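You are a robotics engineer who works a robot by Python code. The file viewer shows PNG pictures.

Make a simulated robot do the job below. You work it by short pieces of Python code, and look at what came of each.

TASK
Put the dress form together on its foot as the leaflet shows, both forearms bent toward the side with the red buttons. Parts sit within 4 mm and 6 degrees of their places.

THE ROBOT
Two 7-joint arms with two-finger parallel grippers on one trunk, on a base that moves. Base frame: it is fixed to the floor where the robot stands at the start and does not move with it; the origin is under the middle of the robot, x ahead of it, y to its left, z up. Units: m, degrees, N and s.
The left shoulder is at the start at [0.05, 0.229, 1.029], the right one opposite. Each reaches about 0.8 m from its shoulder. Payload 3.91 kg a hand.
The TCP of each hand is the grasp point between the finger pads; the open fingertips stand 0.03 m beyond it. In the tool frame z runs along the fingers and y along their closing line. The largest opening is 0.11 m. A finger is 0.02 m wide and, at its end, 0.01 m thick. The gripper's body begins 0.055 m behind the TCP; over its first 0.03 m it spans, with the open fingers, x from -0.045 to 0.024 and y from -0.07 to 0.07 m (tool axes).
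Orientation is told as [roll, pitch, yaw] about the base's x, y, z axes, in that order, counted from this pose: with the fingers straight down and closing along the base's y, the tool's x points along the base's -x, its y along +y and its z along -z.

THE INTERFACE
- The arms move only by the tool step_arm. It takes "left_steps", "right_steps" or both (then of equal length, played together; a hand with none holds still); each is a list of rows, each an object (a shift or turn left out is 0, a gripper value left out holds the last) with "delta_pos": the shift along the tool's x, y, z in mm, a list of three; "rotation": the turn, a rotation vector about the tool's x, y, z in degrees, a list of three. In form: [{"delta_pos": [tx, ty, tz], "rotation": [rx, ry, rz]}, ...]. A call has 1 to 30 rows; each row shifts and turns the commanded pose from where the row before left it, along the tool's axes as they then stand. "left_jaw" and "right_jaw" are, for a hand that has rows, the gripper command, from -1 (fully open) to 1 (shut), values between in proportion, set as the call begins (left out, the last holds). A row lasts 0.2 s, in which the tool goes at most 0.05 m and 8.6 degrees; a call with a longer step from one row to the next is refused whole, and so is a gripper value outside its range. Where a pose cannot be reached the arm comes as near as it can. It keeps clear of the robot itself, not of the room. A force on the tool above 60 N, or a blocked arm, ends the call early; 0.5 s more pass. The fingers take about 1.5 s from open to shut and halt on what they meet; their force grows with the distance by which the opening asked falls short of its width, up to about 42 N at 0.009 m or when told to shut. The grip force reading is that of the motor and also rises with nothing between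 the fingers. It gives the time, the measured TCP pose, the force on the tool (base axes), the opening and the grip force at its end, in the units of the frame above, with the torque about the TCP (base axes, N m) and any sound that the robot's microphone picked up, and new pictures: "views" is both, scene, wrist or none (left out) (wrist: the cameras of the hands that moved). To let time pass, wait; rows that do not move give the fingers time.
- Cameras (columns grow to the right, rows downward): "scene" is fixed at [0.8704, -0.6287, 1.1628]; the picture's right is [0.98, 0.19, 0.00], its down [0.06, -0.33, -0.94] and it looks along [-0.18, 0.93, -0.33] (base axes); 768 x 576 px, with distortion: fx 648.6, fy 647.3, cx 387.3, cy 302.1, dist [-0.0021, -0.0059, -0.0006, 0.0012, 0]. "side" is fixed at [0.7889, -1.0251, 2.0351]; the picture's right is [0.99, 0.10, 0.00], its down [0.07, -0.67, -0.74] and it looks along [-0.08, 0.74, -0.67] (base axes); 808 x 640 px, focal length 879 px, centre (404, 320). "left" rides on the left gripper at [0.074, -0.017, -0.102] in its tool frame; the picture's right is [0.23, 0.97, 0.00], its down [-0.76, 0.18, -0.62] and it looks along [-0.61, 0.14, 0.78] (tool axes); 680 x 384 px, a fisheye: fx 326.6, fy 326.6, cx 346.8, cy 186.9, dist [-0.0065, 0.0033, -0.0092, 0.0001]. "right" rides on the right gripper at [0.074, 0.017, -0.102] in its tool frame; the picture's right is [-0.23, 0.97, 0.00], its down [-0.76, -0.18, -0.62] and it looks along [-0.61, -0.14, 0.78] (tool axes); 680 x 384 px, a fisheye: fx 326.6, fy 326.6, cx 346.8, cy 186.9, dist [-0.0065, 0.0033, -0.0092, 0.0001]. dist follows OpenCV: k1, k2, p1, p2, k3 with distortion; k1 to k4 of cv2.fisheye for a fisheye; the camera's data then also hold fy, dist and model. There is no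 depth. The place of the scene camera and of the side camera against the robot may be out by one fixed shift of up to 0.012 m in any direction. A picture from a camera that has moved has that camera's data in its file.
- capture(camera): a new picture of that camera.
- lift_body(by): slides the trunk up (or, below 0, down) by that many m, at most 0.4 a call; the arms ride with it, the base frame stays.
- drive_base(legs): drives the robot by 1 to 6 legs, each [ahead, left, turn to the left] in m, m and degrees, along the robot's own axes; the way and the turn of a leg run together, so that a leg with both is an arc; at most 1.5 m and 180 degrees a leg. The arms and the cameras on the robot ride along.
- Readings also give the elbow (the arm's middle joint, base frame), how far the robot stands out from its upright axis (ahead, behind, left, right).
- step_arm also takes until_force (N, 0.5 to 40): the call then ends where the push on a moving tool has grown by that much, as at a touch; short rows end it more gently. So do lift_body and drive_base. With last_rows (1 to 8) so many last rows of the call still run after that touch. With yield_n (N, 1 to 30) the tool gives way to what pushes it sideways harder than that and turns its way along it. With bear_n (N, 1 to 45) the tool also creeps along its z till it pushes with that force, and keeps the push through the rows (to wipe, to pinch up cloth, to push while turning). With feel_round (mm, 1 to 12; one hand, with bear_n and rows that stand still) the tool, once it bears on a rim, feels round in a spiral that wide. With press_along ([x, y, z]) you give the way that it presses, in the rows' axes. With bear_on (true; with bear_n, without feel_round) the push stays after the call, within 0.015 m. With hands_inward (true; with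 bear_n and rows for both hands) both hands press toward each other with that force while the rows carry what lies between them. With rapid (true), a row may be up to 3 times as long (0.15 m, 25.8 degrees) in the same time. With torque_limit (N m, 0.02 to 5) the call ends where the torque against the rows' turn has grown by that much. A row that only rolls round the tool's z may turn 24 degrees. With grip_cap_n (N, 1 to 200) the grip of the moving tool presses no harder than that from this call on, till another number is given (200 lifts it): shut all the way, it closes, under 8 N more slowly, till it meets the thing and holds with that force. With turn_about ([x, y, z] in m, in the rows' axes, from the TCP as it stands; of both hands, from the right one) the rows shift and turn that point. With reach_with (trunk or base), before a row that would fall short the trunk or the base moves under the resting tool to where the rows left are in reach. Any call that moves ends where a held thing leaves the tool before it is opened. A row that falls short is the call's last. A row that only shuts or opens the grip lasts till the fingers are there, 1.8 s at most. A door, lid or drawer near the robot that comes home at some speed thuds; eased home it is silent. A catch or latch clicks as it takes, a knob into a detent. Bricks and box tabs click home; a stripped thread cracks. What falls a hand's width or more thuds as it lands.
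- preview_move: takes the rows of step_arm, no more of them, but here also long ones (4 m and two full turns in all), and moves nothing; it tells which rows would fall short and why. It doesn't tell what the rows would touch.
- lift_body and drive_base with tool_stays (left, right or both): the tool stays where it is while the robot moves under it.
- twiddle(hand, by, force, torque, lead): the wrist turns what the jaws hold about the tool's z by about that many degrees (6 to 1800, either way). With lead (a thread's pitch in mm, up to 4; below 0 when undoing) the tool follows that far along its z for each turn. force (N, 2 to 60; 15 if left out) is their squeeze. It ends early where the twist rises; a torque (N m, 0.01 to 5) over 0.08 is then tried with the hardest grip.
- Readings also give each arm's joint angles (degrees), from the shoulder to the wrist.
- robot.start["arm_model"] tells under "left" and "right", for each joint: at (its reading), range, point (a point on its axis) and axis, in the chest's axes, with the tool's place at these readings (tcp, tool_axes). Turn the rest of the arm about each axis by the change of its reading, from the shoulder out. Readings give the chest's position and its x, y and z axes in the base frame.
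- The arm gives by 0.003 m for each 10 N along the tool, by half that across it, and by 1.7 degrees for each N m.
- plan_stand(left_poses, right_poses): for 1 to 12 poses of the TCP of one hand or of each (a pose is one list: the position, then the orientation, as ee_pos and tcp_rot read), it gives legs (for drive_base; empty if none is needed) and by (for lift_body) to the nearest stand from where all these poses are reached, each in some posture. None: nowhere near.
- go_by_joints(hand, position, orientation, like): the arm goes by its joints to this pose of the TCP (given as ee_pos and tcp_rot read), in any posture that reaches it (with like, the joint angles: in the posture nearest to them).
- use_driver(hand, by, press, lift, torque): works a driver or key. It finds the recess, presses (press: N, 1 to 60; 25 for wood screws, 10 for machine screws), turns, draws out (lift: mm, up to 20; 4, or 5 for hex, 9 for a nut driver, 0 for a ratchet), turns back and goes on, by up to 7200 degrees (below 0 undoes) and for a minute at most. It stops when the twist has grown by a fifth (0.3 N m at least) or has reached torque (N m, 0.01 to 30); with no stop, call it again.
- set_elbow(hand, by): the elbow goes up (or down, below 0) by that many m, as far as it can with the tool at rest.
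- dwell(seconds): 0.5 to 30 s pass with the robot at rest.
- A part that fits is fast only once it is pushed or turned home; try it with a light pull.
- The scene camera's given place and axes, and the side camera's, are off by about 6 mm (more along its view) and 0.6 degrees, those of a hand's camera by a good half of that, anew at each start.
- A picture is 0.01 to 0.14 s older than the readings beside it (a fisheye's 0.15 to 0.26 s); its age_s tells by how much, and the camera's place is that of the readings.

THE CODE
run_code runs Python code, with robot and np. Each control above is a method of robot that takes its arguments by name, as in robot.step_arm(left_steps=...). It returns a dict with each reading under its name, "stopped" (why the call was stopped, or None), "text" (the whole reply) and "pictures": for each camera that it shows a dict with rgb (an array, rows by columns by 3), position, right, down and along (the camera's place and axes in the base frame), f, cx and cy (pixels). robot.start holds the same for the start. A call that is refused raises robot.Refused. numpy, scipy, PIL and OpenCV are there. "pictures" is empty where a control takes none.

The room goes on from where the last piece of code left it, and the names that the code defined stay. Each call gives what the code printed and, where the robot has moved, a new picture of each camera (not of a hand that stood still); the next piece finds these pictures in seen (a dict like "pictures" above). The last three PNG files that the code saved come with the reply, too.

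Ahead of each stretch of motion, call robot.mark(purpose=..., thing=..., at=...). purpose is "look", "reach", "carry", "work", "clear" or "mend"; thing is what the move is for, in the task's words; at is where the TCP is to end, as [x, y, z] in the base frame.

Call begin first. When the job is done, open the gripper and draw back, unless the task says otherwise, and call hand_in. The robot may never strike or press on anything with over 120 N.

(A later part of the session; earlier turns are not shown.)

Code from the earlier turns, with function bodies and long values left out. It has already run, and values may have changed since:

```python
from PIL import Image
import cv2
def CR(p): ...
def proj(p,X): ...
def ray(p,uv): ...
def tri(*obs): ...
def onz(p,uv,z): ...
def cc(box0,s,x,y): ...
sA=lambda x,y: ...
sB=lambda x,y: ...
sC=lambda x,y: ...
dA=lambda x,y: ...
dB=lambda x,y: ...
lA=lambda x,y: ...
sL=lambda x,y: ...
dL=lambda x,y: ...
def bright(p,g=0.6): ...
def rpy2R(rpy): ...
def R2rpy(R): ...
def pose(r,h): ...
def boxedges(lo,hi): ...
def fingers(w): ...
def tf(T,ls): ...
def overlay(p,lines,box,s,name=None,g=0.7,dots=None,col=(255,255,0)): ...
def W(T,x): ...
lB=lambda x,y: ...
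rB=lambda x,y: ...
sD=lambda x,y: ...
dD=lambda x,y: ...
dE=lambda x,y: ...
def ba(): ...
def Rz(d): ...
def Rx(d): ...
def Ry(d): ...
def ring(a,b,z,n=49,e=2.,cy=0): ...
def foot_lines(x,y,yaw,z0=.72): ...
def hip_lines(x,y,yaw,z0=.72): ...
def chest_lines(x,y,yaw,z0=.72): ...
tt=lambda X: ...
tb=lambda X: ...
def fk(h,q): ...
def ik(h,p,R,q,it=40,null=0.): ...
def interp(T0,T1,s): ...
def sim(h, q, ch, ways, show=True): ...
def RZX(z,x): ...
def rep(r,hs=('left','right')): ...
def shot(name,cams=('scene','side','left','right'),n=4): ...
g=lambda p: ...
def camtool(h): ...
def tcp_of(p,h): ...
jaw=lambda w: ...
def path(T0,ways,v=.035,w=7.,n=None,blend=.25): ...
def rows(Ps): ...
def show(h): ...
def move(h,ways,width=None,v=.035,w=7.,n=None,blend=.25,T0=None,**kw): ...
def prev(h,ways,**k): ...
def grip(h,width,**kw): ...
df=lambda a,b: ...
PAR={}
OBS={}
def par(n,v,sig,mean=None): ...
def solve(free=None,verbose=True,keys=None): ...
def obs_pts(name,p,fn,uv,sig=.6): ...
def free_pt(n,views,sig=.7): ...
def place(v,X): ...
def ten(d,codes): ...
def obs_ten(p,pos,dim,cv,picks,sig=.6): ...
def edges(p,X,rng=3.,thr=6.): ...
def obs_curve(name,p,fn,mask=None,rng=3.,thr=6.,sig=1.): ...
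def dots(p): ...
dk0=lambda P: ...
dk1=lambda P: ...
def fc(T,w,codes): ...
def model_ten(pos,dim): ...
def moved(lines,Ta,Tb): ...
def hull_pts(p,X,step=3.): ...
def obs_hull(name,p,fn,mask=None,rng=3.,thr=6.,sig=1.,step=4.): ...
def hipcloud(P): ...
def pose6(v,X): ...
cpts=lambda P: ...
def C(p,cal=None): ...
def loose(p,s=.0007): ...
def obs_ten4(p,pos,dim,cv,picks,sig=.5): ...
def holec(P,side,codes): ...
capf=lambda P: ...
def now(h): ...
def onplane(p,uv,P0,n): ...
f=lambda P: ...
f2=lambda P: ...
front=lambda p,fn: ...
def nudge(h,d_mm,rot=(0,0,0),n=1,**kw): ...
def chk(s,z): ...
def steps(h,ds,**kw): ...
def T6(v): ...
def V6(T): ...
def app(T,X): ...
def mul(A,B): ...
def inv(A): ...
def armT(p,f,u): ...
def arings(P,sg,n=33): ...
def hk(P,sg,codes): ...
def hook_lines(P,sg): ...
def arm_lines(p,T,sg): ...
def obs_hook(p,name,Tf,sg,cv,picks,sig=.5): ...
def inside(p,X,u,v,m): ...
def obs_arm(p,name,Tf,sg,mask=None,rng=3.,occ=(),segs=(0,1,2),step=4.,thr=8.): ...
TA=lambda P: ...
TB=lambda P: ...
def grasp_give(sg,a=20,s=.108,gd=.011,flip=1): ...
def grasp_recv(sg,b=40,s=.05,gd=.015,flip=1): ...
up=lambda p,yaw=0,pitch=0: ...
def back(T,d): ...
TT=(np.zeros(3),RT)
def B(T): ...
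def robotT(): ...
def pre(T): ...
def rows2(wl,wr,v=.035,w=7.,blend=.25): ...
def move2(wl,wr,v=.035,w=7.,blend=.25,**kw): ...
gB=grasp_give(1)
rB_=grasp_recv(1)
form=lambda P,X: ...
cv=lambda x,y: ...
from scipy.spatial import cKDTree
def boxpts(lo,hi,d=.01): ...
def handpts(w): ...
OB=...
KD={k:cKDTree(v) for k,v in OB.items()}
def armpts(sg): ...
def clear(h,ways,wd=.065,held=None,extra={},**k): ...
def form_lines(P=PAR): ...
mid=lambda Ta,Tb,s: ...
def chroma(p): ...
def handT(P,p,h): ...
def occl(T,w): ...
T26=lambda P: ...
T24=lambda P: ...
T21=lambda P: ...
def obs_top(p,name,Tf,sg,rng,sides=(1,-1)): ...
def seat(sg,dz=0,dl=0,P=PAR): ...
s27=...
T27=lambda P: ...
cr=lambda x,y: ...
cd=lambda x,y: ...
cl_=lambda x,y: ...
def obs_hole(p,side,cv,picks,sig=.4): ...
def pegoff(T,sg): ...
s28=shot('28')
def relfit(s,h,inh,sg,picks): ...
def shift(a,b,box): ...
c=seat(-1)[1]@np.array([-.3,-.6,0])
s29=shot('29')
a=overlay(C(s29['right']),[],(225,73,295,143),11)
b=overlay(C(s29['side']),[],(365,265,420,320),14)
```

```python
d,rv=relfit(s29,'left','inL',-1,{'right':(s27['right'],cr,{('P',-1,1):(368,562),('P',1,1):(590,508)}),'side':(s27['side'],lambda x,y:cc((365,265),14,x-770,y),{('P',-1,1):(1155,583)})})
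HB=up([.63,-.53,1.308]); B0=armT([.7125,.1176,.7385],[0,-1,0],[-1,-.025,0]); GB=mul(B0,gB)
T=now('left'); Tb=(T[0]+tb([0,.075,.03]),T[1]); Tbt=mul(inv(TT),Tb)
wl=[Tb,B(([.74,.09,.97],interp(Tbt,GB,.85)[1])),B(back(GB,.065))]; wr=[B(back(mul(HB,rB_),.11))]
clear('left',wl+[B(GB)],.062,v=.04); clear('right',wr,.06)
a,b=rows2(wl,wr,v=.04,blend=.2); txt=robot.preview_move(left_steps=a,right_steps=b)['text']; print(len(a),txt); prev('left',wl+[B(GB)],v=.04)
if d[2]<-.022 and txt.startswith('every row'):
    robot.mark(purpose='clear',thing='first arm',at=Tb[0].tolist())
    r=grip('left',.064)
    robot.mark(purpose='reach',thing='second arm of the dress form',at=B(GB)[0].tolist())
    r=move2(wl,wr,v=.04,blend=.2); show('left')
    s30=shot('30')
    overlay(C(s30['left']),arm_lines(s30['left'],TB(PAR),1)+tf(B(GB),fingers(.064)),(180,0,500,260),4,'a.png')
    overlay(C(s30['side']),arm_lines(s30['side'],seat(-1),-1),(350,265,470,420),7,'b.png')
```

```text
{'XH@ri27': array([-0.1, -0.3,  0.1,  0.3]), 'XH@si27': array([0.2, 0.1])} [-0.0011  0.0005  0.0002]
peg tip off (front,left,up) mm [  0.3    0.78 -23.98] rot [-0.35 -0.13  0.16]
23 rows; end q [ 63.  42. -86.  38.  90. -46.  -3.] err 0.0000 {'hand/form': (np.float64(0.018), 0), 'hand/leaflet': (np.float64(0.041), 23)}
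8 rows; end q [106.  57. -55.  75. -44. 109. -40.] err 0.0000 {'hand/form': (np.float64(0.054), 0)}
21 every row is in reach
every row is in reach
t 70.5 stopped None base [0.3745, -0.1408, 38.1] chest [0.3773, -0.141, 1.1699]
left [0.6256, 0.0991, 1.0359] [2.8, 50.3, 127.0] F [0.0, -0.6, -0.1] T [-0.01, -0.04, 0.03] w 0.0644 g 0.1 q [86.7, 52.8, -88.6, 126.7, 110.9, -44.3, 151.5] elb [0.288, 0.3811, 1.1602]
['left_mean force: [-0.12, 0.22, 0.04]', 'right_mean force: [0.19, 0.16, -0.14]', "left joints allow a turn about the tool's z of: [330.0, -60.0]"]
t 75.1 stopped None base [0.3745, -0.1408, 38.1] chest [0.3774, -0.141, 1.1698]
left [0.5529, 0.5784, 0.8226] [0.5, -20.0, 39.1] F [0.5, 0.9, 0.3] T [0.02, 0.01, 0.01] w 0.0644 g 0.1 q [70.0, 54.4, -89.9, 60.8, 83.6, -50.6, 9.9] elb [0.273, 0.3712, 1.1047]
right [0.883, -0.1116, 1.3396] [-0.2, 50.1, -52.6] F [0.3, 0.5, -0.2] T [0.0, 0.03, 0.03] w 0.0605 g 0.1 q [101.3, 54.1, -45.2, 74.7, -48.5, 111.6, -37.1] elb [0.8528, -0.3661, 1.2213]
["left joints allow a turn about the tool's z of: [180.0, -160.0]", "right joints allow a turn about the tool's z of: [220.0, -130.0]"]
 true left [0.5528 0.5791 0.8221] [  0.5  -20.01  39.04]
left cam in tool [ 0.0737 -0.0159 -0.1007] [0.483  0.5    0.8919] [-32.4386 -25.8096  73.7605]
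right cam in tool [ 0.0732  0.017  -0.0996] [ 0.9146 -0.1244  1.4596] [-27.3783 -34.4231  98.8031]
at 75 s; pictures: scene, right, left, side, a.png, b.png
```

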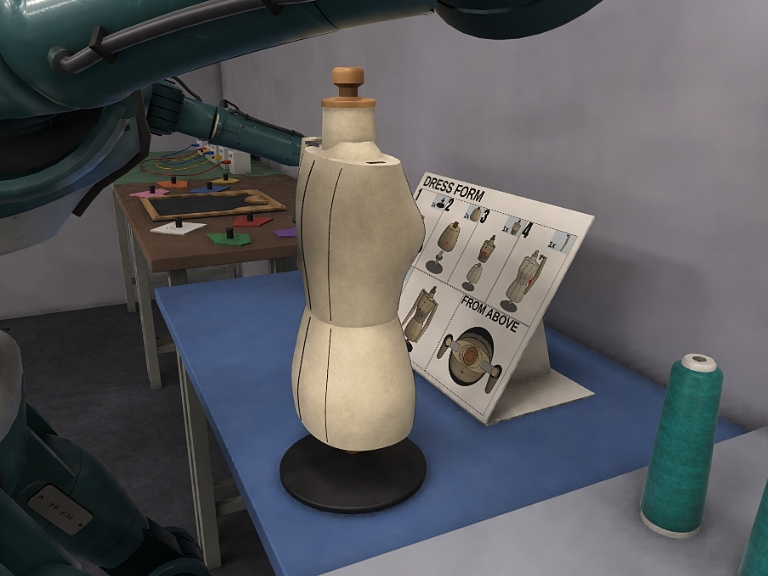

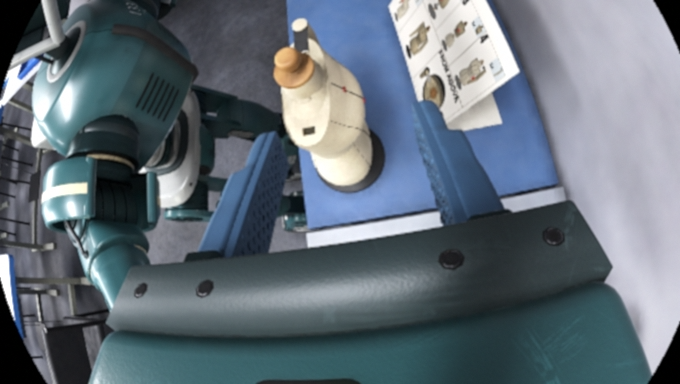

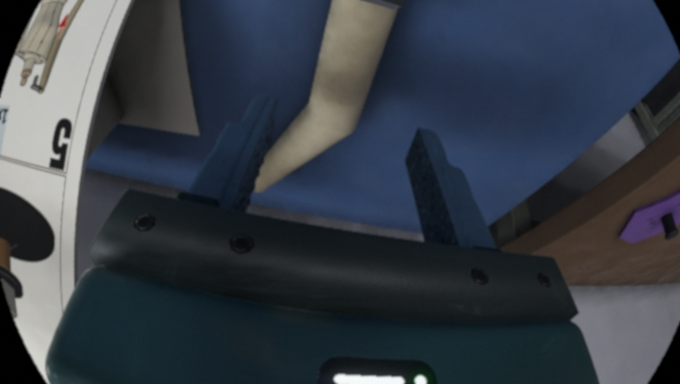

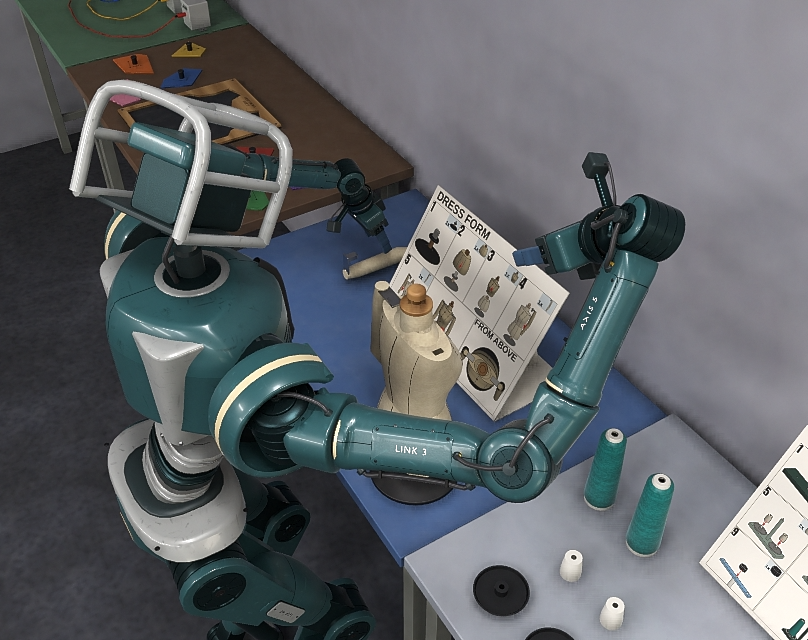

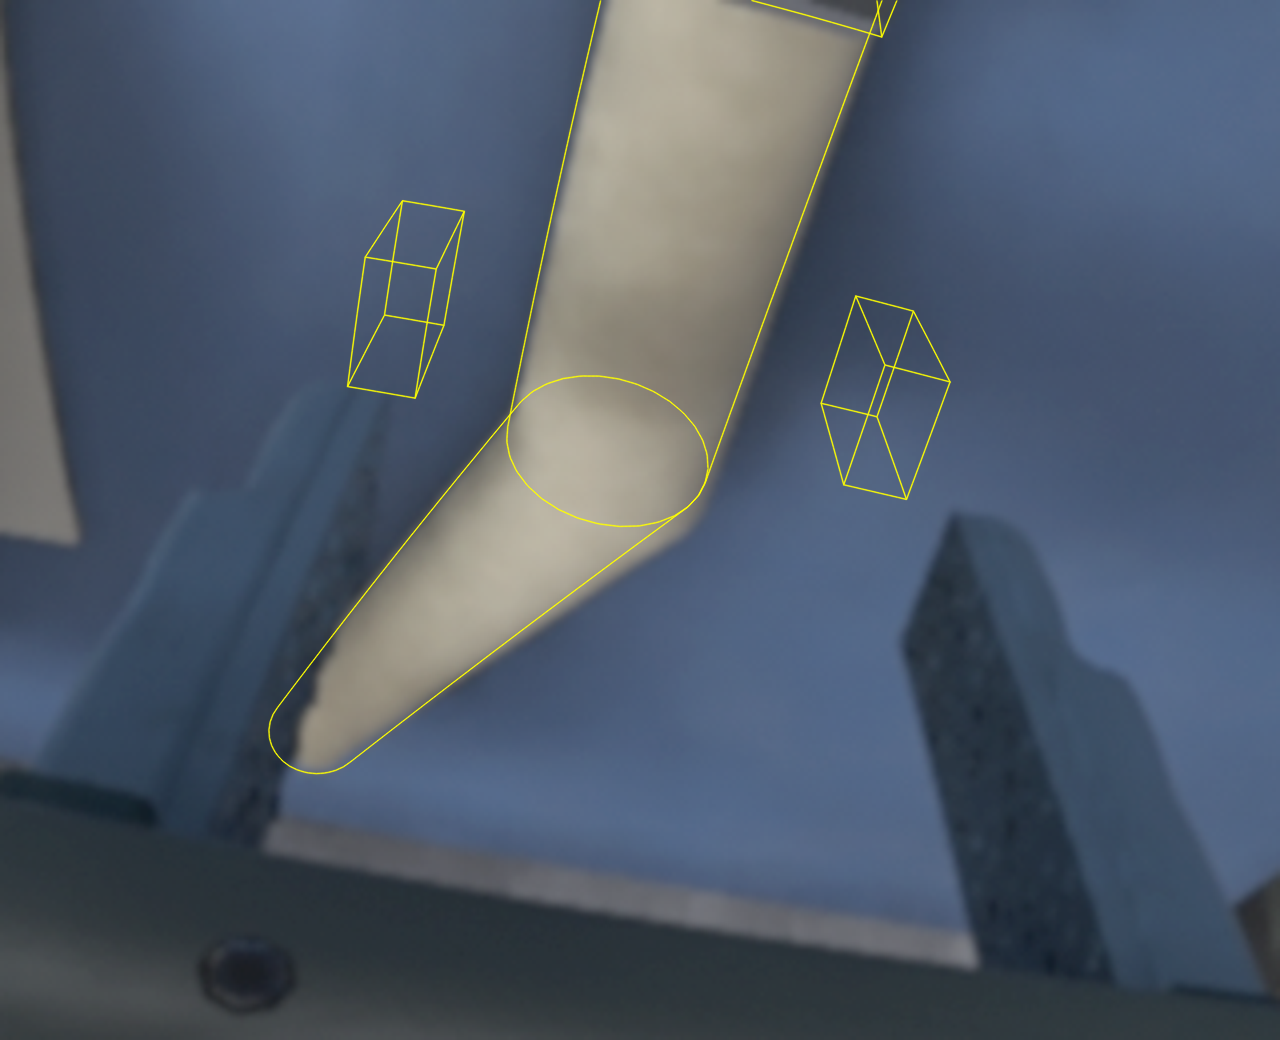

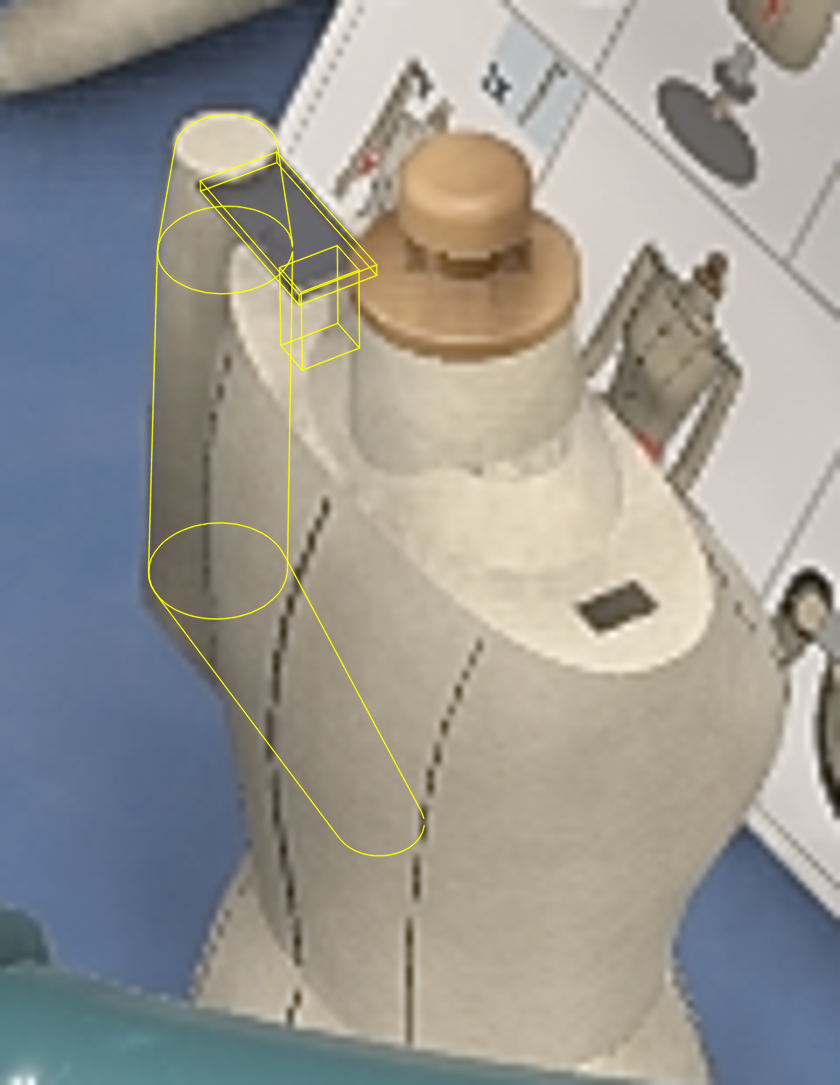

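```python
r=move('left',[B(GB)],v=.02); print(B(GB)[0])
s31=shot('31',('side','left'))
sh=shift(s30['side'],s31['side'],(340,266,356,283)); print('arm shift',sh)
if not r['stopped'] and np.linalg.norm(now('left')[0]-B(GB)[0])<.004 and sh is not None and abs(sh).max()<1.5:
    r=grip('left',0); show('left')
s32=shot('32')
a=overlay(C(s31['left']),arm_lines(s31['left'],TB(PAR),1),(250,0,510,260),3);b=overlay(C(s32['left']),[],(250,0,510,260),3); Image.fromarray(np.hstack([a,b])).save('a.png')
OB['armA']=app(seat(-1),armpts(-1)); KD['armA']=cKDTree(OB['armA'])
inB=mul(inv(now('left')),TB(PAR)); held=app(inB,armpts(1)); GH=mul(HB,gB)
wy=[B(([.76,.12,.97],GB[1])),B(([.69,-.12,1.22],mid(GB,GH,.55))),B(([.655,-.38,1.235],mid(GB,GH,.9))),B(GH)]
clear('left',wy,.035,held,{'righthand':app(now('right'),handpts(.06))},v=.04); prev('left',wy,v=.04)
```

```text
t 76.8 stopped None base [0.3745, -0.1408, 38.1] chest [0.3773, -0.1411, 1.1698]
left [0.5722, 0.5915, 0.7571] [-0.2, -20.2, 38.9] F [-1.0, 0.6, 0.6] T [0.04, -0.03, -0.04] w 0.0644 g 0.0 q [62.9, 41.3, -85.5, 37.8, 89.9, -45.5, -4.0] elb [0.3337, 0.3547, 1.0599]
["left joints allow a turn about the tool's z of: [160.0, -170.0]"]
 true left [0.5724 0.5924 0.7571] [ -0.17 -20.21  38.87]
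[0.5706 0.5928 0.7564]
left cam in tool [ 0.0727 -0.0163 -0.1015] [0.5018 0.5142 0.8273] [-32.517  -25.7285  73.7428]
arm shift [0.   0.02]
t 77.6 stopped None base [0.3745, -0.1408, 38.1] chest [0.3774, -0.1409, 1.1698]
left [0.5722, 0.5916, 0.7573] [-0.2, -20.1, 38.9] F [0.3, 0.3, -0.4] T [0.03, -0.03, -0.02] w 0.035 g 41.9 q [62.9, 41.3, -85.5, 37.9, 89.8, -45.6, -4.0] elb [0.3337, 0.3547, 1.0599]
['left_mean force: [0.15, -0.2, 0.22]', 'right_mean force: [0.06, -0.15, -0.21]', "left joints allow a turn about the tool's z of: [160.0, -170.0]"]
 true left [0.5724 0.5924 0.7572] [ -0.17 -20.15  38.87]
left cam in tool [ 0.0729 -0.0164 -0.1013] [0.5019 0.5143 0.8274] [-32.5741 -25.8169  73.7211]
right cam in tool [ 0.0732  0.017  -0.0996] [ 0.9144 -0.1242  1.4595] [-27.3731 -34.4464  98.774 ]
27 rows; end q [102.  16. -86.  95. 123. -28. 158.] err 0.0000 {'hand/form': (np.float64(0.043), 27), 'hand/leaflet': (np.float64(0.04), 1), 'held/form': (np.float64(0.067), 24), 'held/leaflet': (np.float64(0.01), 10), 'held/righthand': (np.float64(0.065), 27)}
every row is in reach
at 78 s; pictures: scene, left, side, a.png
```

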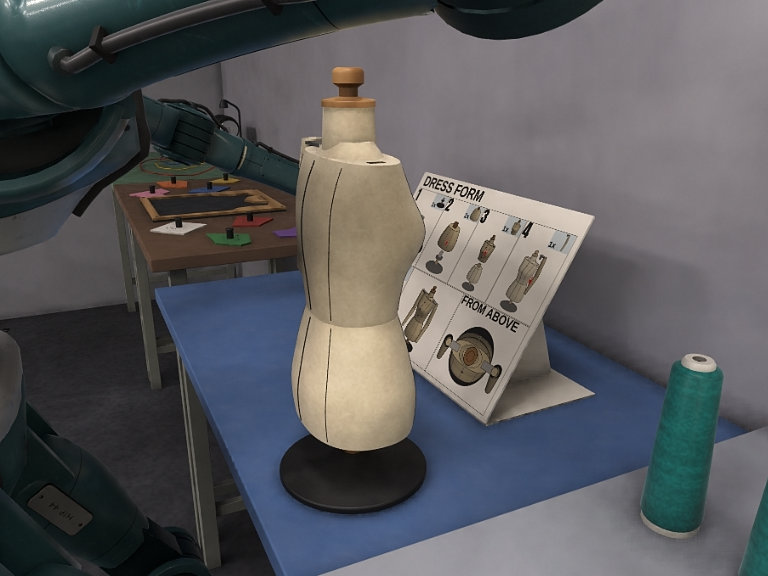

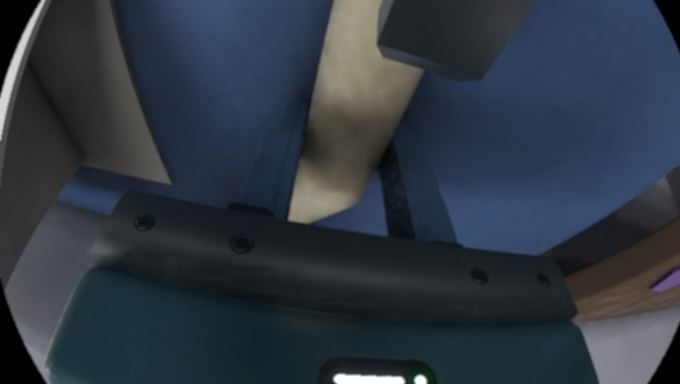

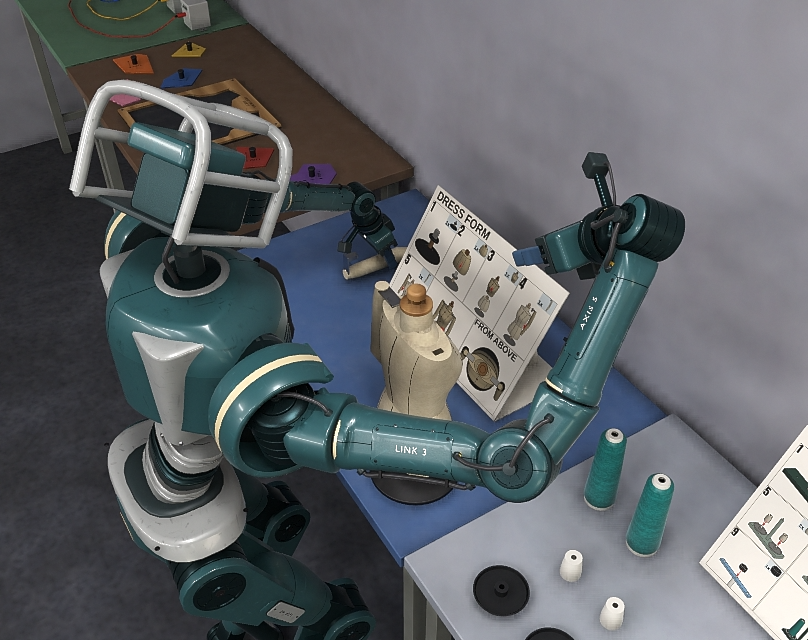

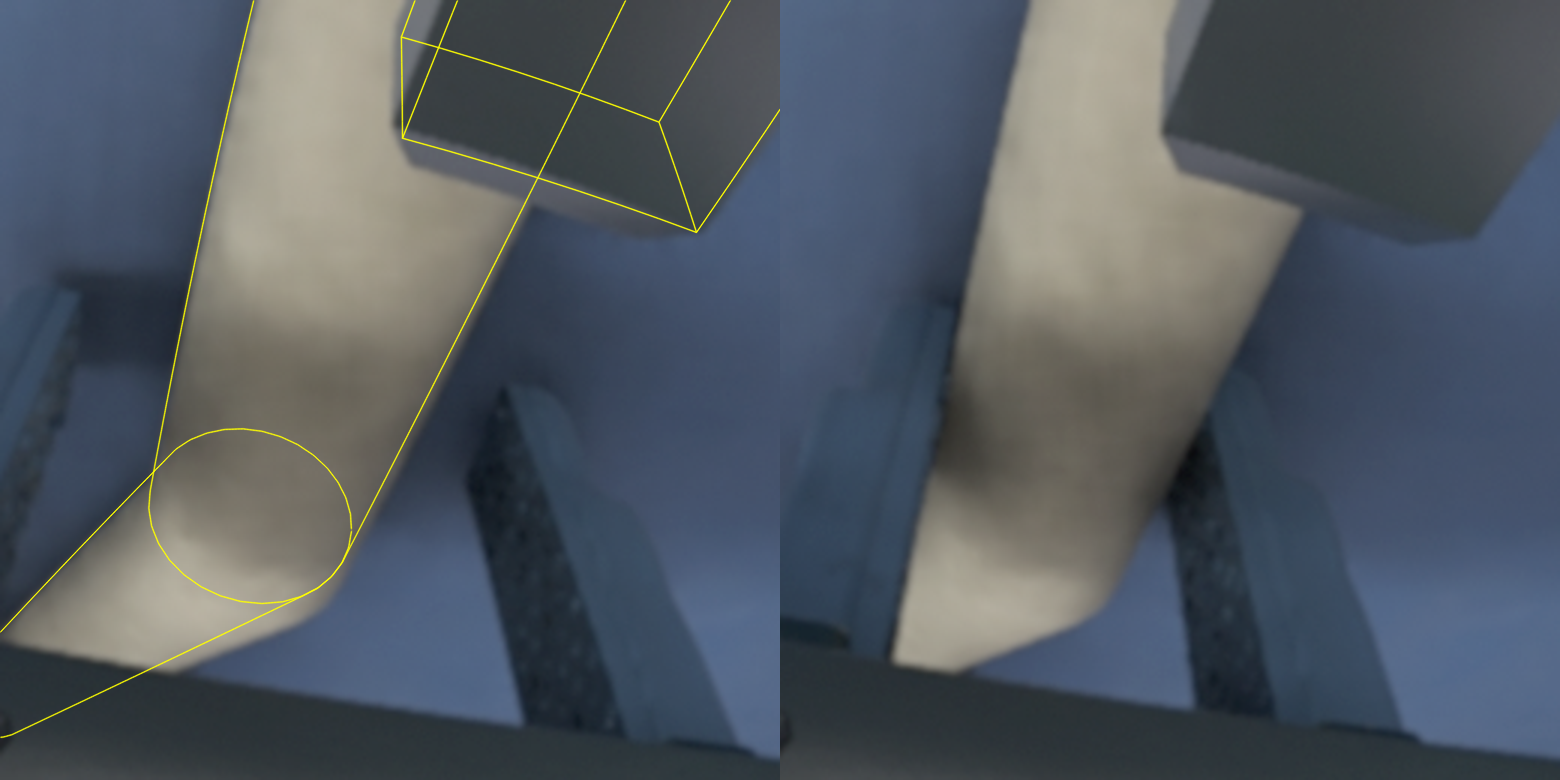

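```python
wy=[B(([.72,.12,1.1],GB[1])),B(([.68,-.12,1.24],mid(GB,GH,.5))),B(([.655,-.38,1.24],mid(GB,GH,.9))),B(GH)]
clear('left',wy,.035,held,{'righthand':app(now('right'),handpts(.06))},v=.04); prev('left',wy,v=.04)
```

```text
30 rows; end q [103.  16. -88.  95. 126. -27. 156.] err 0.0000 {'hand/form': (np.float64(0.043), 30), 'hand/leaflet': (np.float64(0.04), 1), 'held/form': (np.float64(0.068), 27), 'held/leaflet': (np.float64(0.047), 8), 'held/righthand': (np.float64(0.065), 30)}
every row is in reach
at 78 s; pictures: scene, side
```

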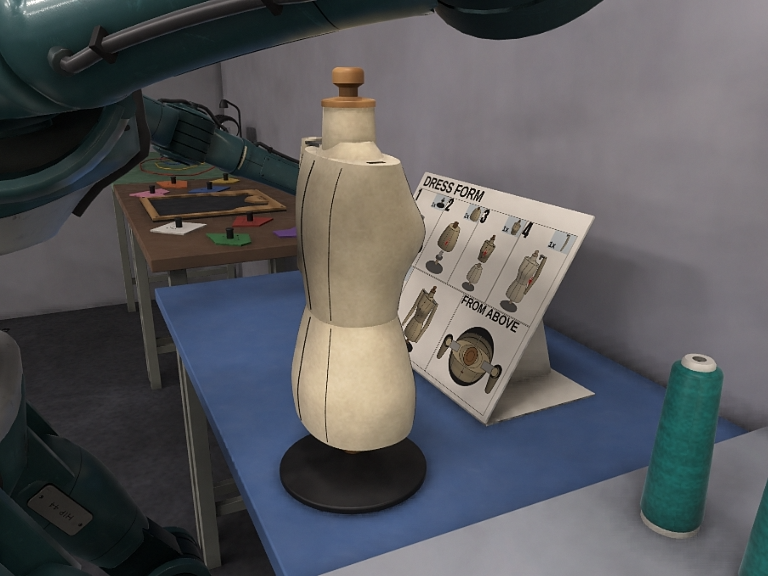

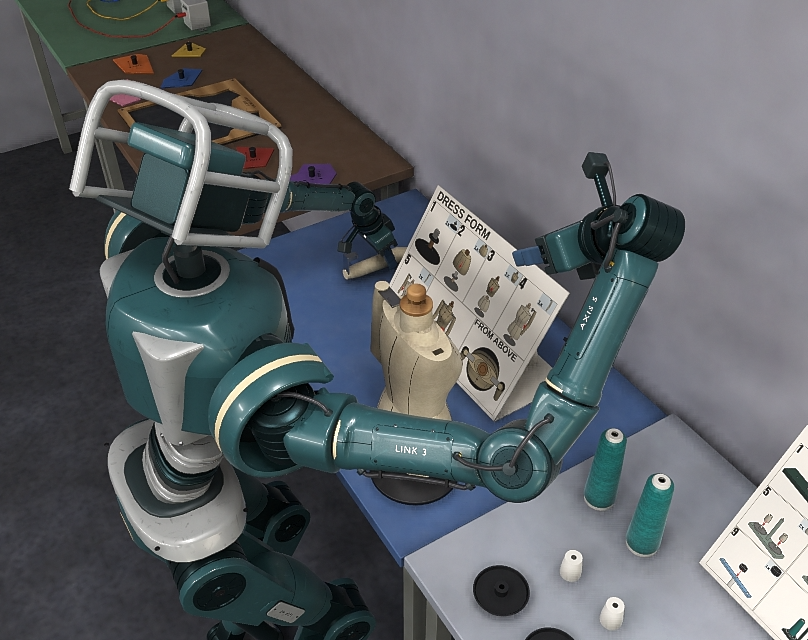

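```python
robot.mark(purpose='carry',thing='second arm, upright to the other hand',at=B(GH)[0].tolist())
r=move('left',wy,v=.04); print(B(GH)[0],R2rpy(B(GH)[1]))
s33=shot('33'); Th=mul(now('left'),inB)
overlay(C(s33['right']),arm_lines(s33['right'],Th,1),(210,0,490,160),5,'a.png')
overlay(C(s33['side']),arm_lines(s33['side'],Th,1),(400,140,580,400),5,'b.png')
print('slip',shift(s32['left'],s33['left'],(365,20,430,85)))
```

```text
t 84.1 stopped None base [0.3745, -0.1408, 38.1] chest [0.3773, -0.1409, 1.1695]
left [0.8141, -0.0167, 1.2047] [0.0, 70.2, 127.6] F [0.4, -0.2, -1.6] T [0.03, 0.01, 0.03] w 0.035 g 42.2 q [101.8, 16.3, -86.1, 94.6, 124.5, -28.1, 156.0] elb [0.4672, 0.3067, 1.235]
["left joints allow a turn about the tool's z of: [340.0, -40.0]"]
 true left [ 0.8137 -0.0164  1.2044] [ -0.19  70.2  127.44]
[ 0.8117 -0.02    1.2065] [  0.   70.  127.7]
left cam in tool [ 0.0731 -0.0168 -0.1028] [0.7835 0.0506 1.3083] [-32.3932 -25.824   73.7559]
right cam in tool [ 0.0734  0.0172 -0.0995] [ 0.9142 -0.124   1.4597] [-27.3163 -34.5371  98.7154]
slip [  9.01 -15.29]
at 84 s; pictures: scene, left, side, a.png, b.png
```

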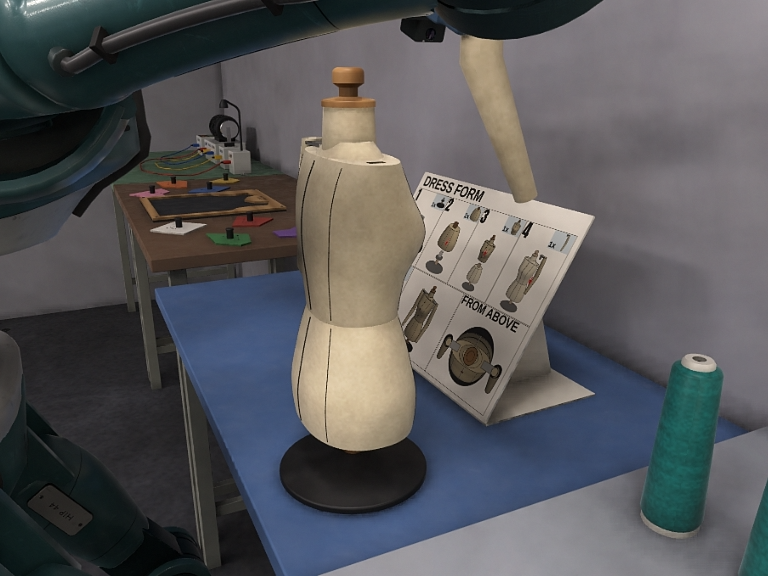

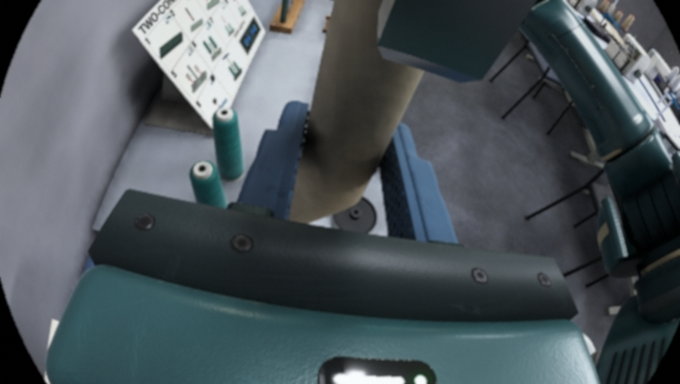

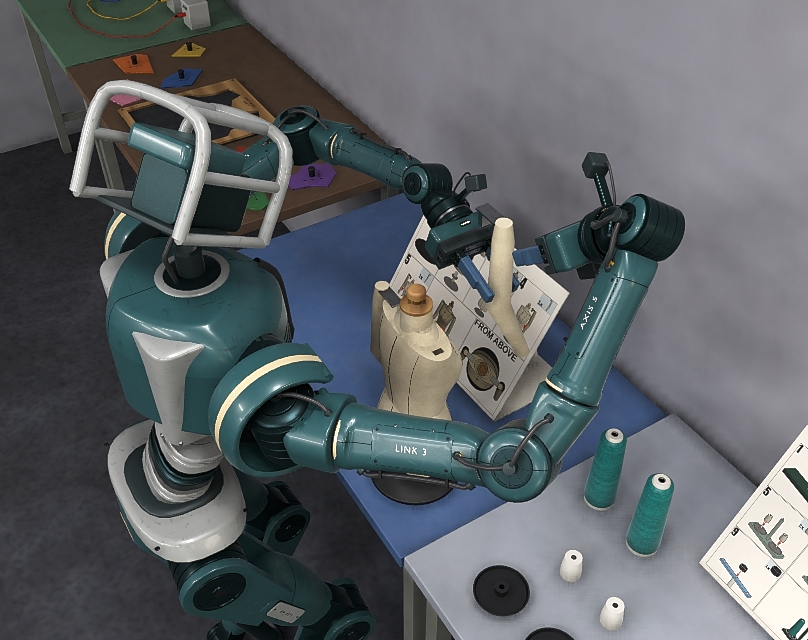

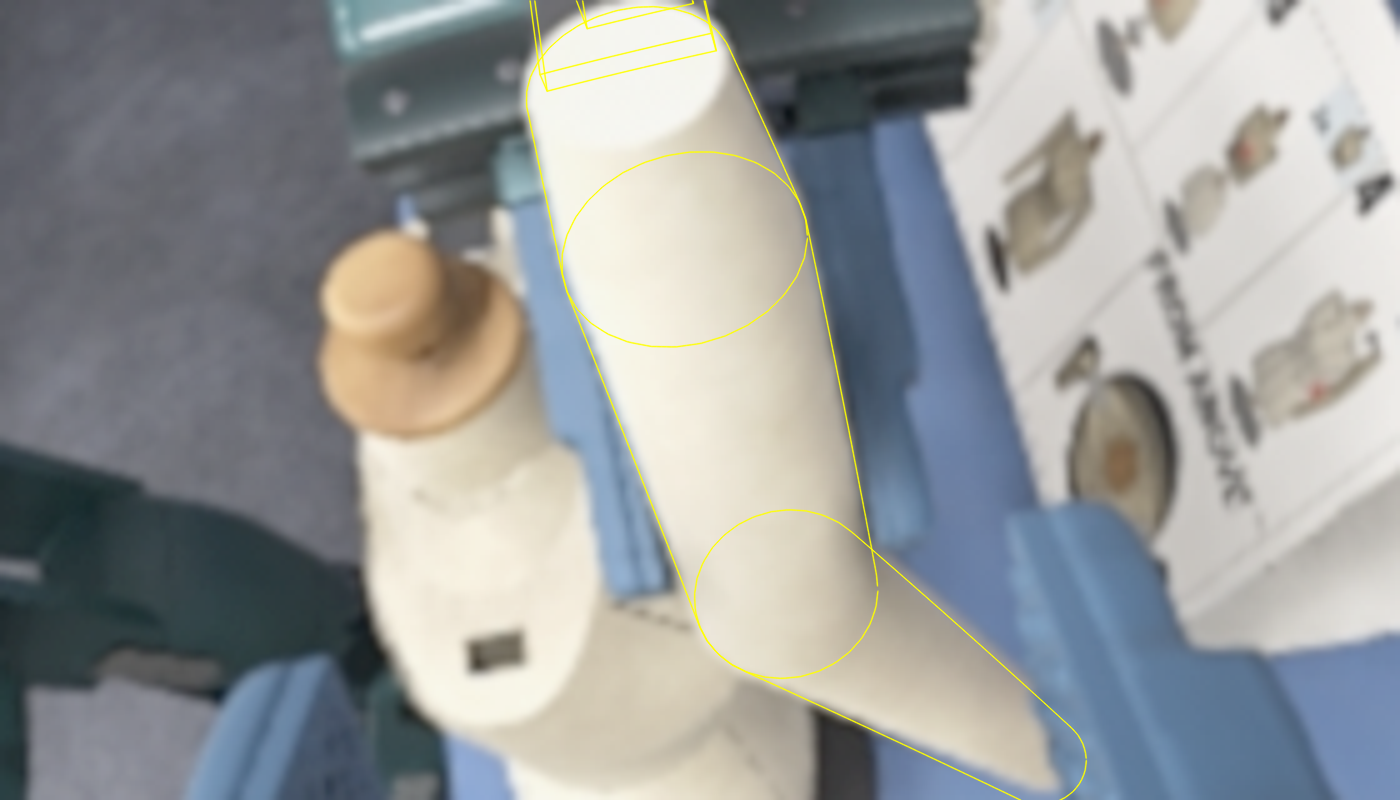

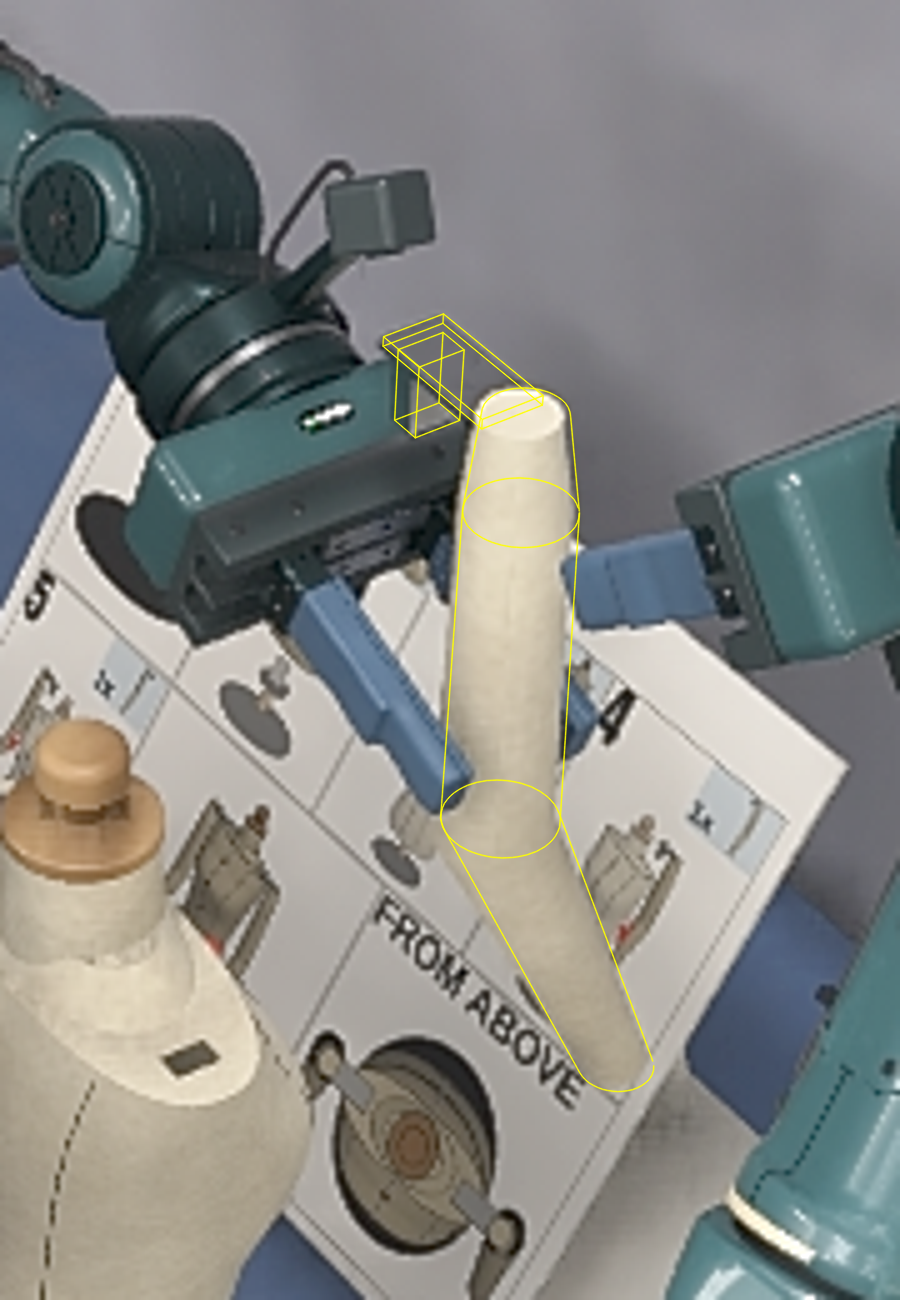

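```python
Hact=mul(now('left'),inv(gB)); Hact=(Hact[0],B(HB)[1]); tg=mul(Hact,rB_); print(tt(Hact[0]),tt(Th[0]))
txt=robot.preview_move(right_steps=rows(path(now('right'),[tg],v=.025)))['text']; print(txt)
if txt.startswith('every row'):
    robot.mark(purpose='reach',thing='second arm in the left hand',at=tg[0].tolist())
    r=move('right',[tg],v=.025)
    s34=shot('34'); Th=mul(now('left'),inB)
    off=app(mul(inv(now('right')),Th),[0,-.002,-.05]); print('arm axis in right tool',off)
    if not r['stopped'] and abs(off[1])<.003 and np.linalg.norm(r['right_contact_force'])<3:
        r=grip('right',0); print(r['left_contact_force'],r['left_torque'])
    s35=shot('35')
    a=overlay(C(s34['right']),arm_lines(s34['right'],Th,1),(220,0,460,240),3.2); b=overlay(C(s35['right']),[],(220,0,460,240),3.2); Image.fromarray(np.hstack([a,b])).save('a.png')
    overlay(C(s35['left']),[],(250,0,560,240),4,'b.png')
```

```text
[ 0.6336 -0.528   1.306 ] [ 0.6339 -0.5259  1.3071]
every row is in reach
t 86.0 stopped None base [0.3745, -0.1408, 38.1] chest [0.3773, -0.1418, 1.1717]
right [0.8305, -0.0409, 1.2672] [-0.1, 50.1, -52.5] F [-0.3, -0.4, -0.1] T [-0.01, -0.01, 0.0] w 0.0605 g 0.0 q [90.0, 55.3, -47.4, 94.7, -50.5, 93.3, -33.5] elb [0.8584, -0.3698, 1.1847]
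["right joints allow a turn about the tool's z of: [220.0, -150.0]"]
 true right [ 0.8303 -0.0406  1.2666] [ -0.03  50.08 -52.41]
left cam in tool [ 0.0738 -0.0154 -0.1012] [0.7834 0.0476 1.3083] [-32.5009 -25.7972  73.7543]
right cam in tool [ 0.0737  0.0172 -0.1006] [ 0.8625 -0.054   1.3883] [-27.4116 -34.5161  98.7326]
arm axis in right tool [-0.001  0.001  0.014]
t 86.7 stopped None base [0.3745, -0.1408, 38.1] chest [0.3773, -0.1418, 1.1717]
right [0.8311, -0.0404, 1.266] [0.0, 50.2, -52.2] F [1.2, 0.4, 0.2] T [0.06, -0.02, -0.13] w 0.0395 g 41.7 q [90.0, 55.1, -47.4, 94.4, -50.5, 93.5, -33.9] elb [0.86, -0.3668, 1.1836]
['left_mean force: [-0.53, -0.33, -0.49]', 'right_mean force: [0.34, 0.15, 0.01]', "right joints allow a turn about the tool's z of: [220.0, -150.0]"]
[-1.1, -0.7, -0.8] [0.04, -0.04, 0.11]
left cam in tool [ 0.0736 -0.0177 -0.1021] [0.7834 0.0488 1.3086] [-32.454  -25.7876  73.6863]
right cam in tool [ 0.0737  0.0173 -0.1004] [ 0.8631 -0.0535  1.3869] [-27.3663 -34.5763  98.7744]
at 87 s; pictures: scene, right, side, a.png, b.png
```

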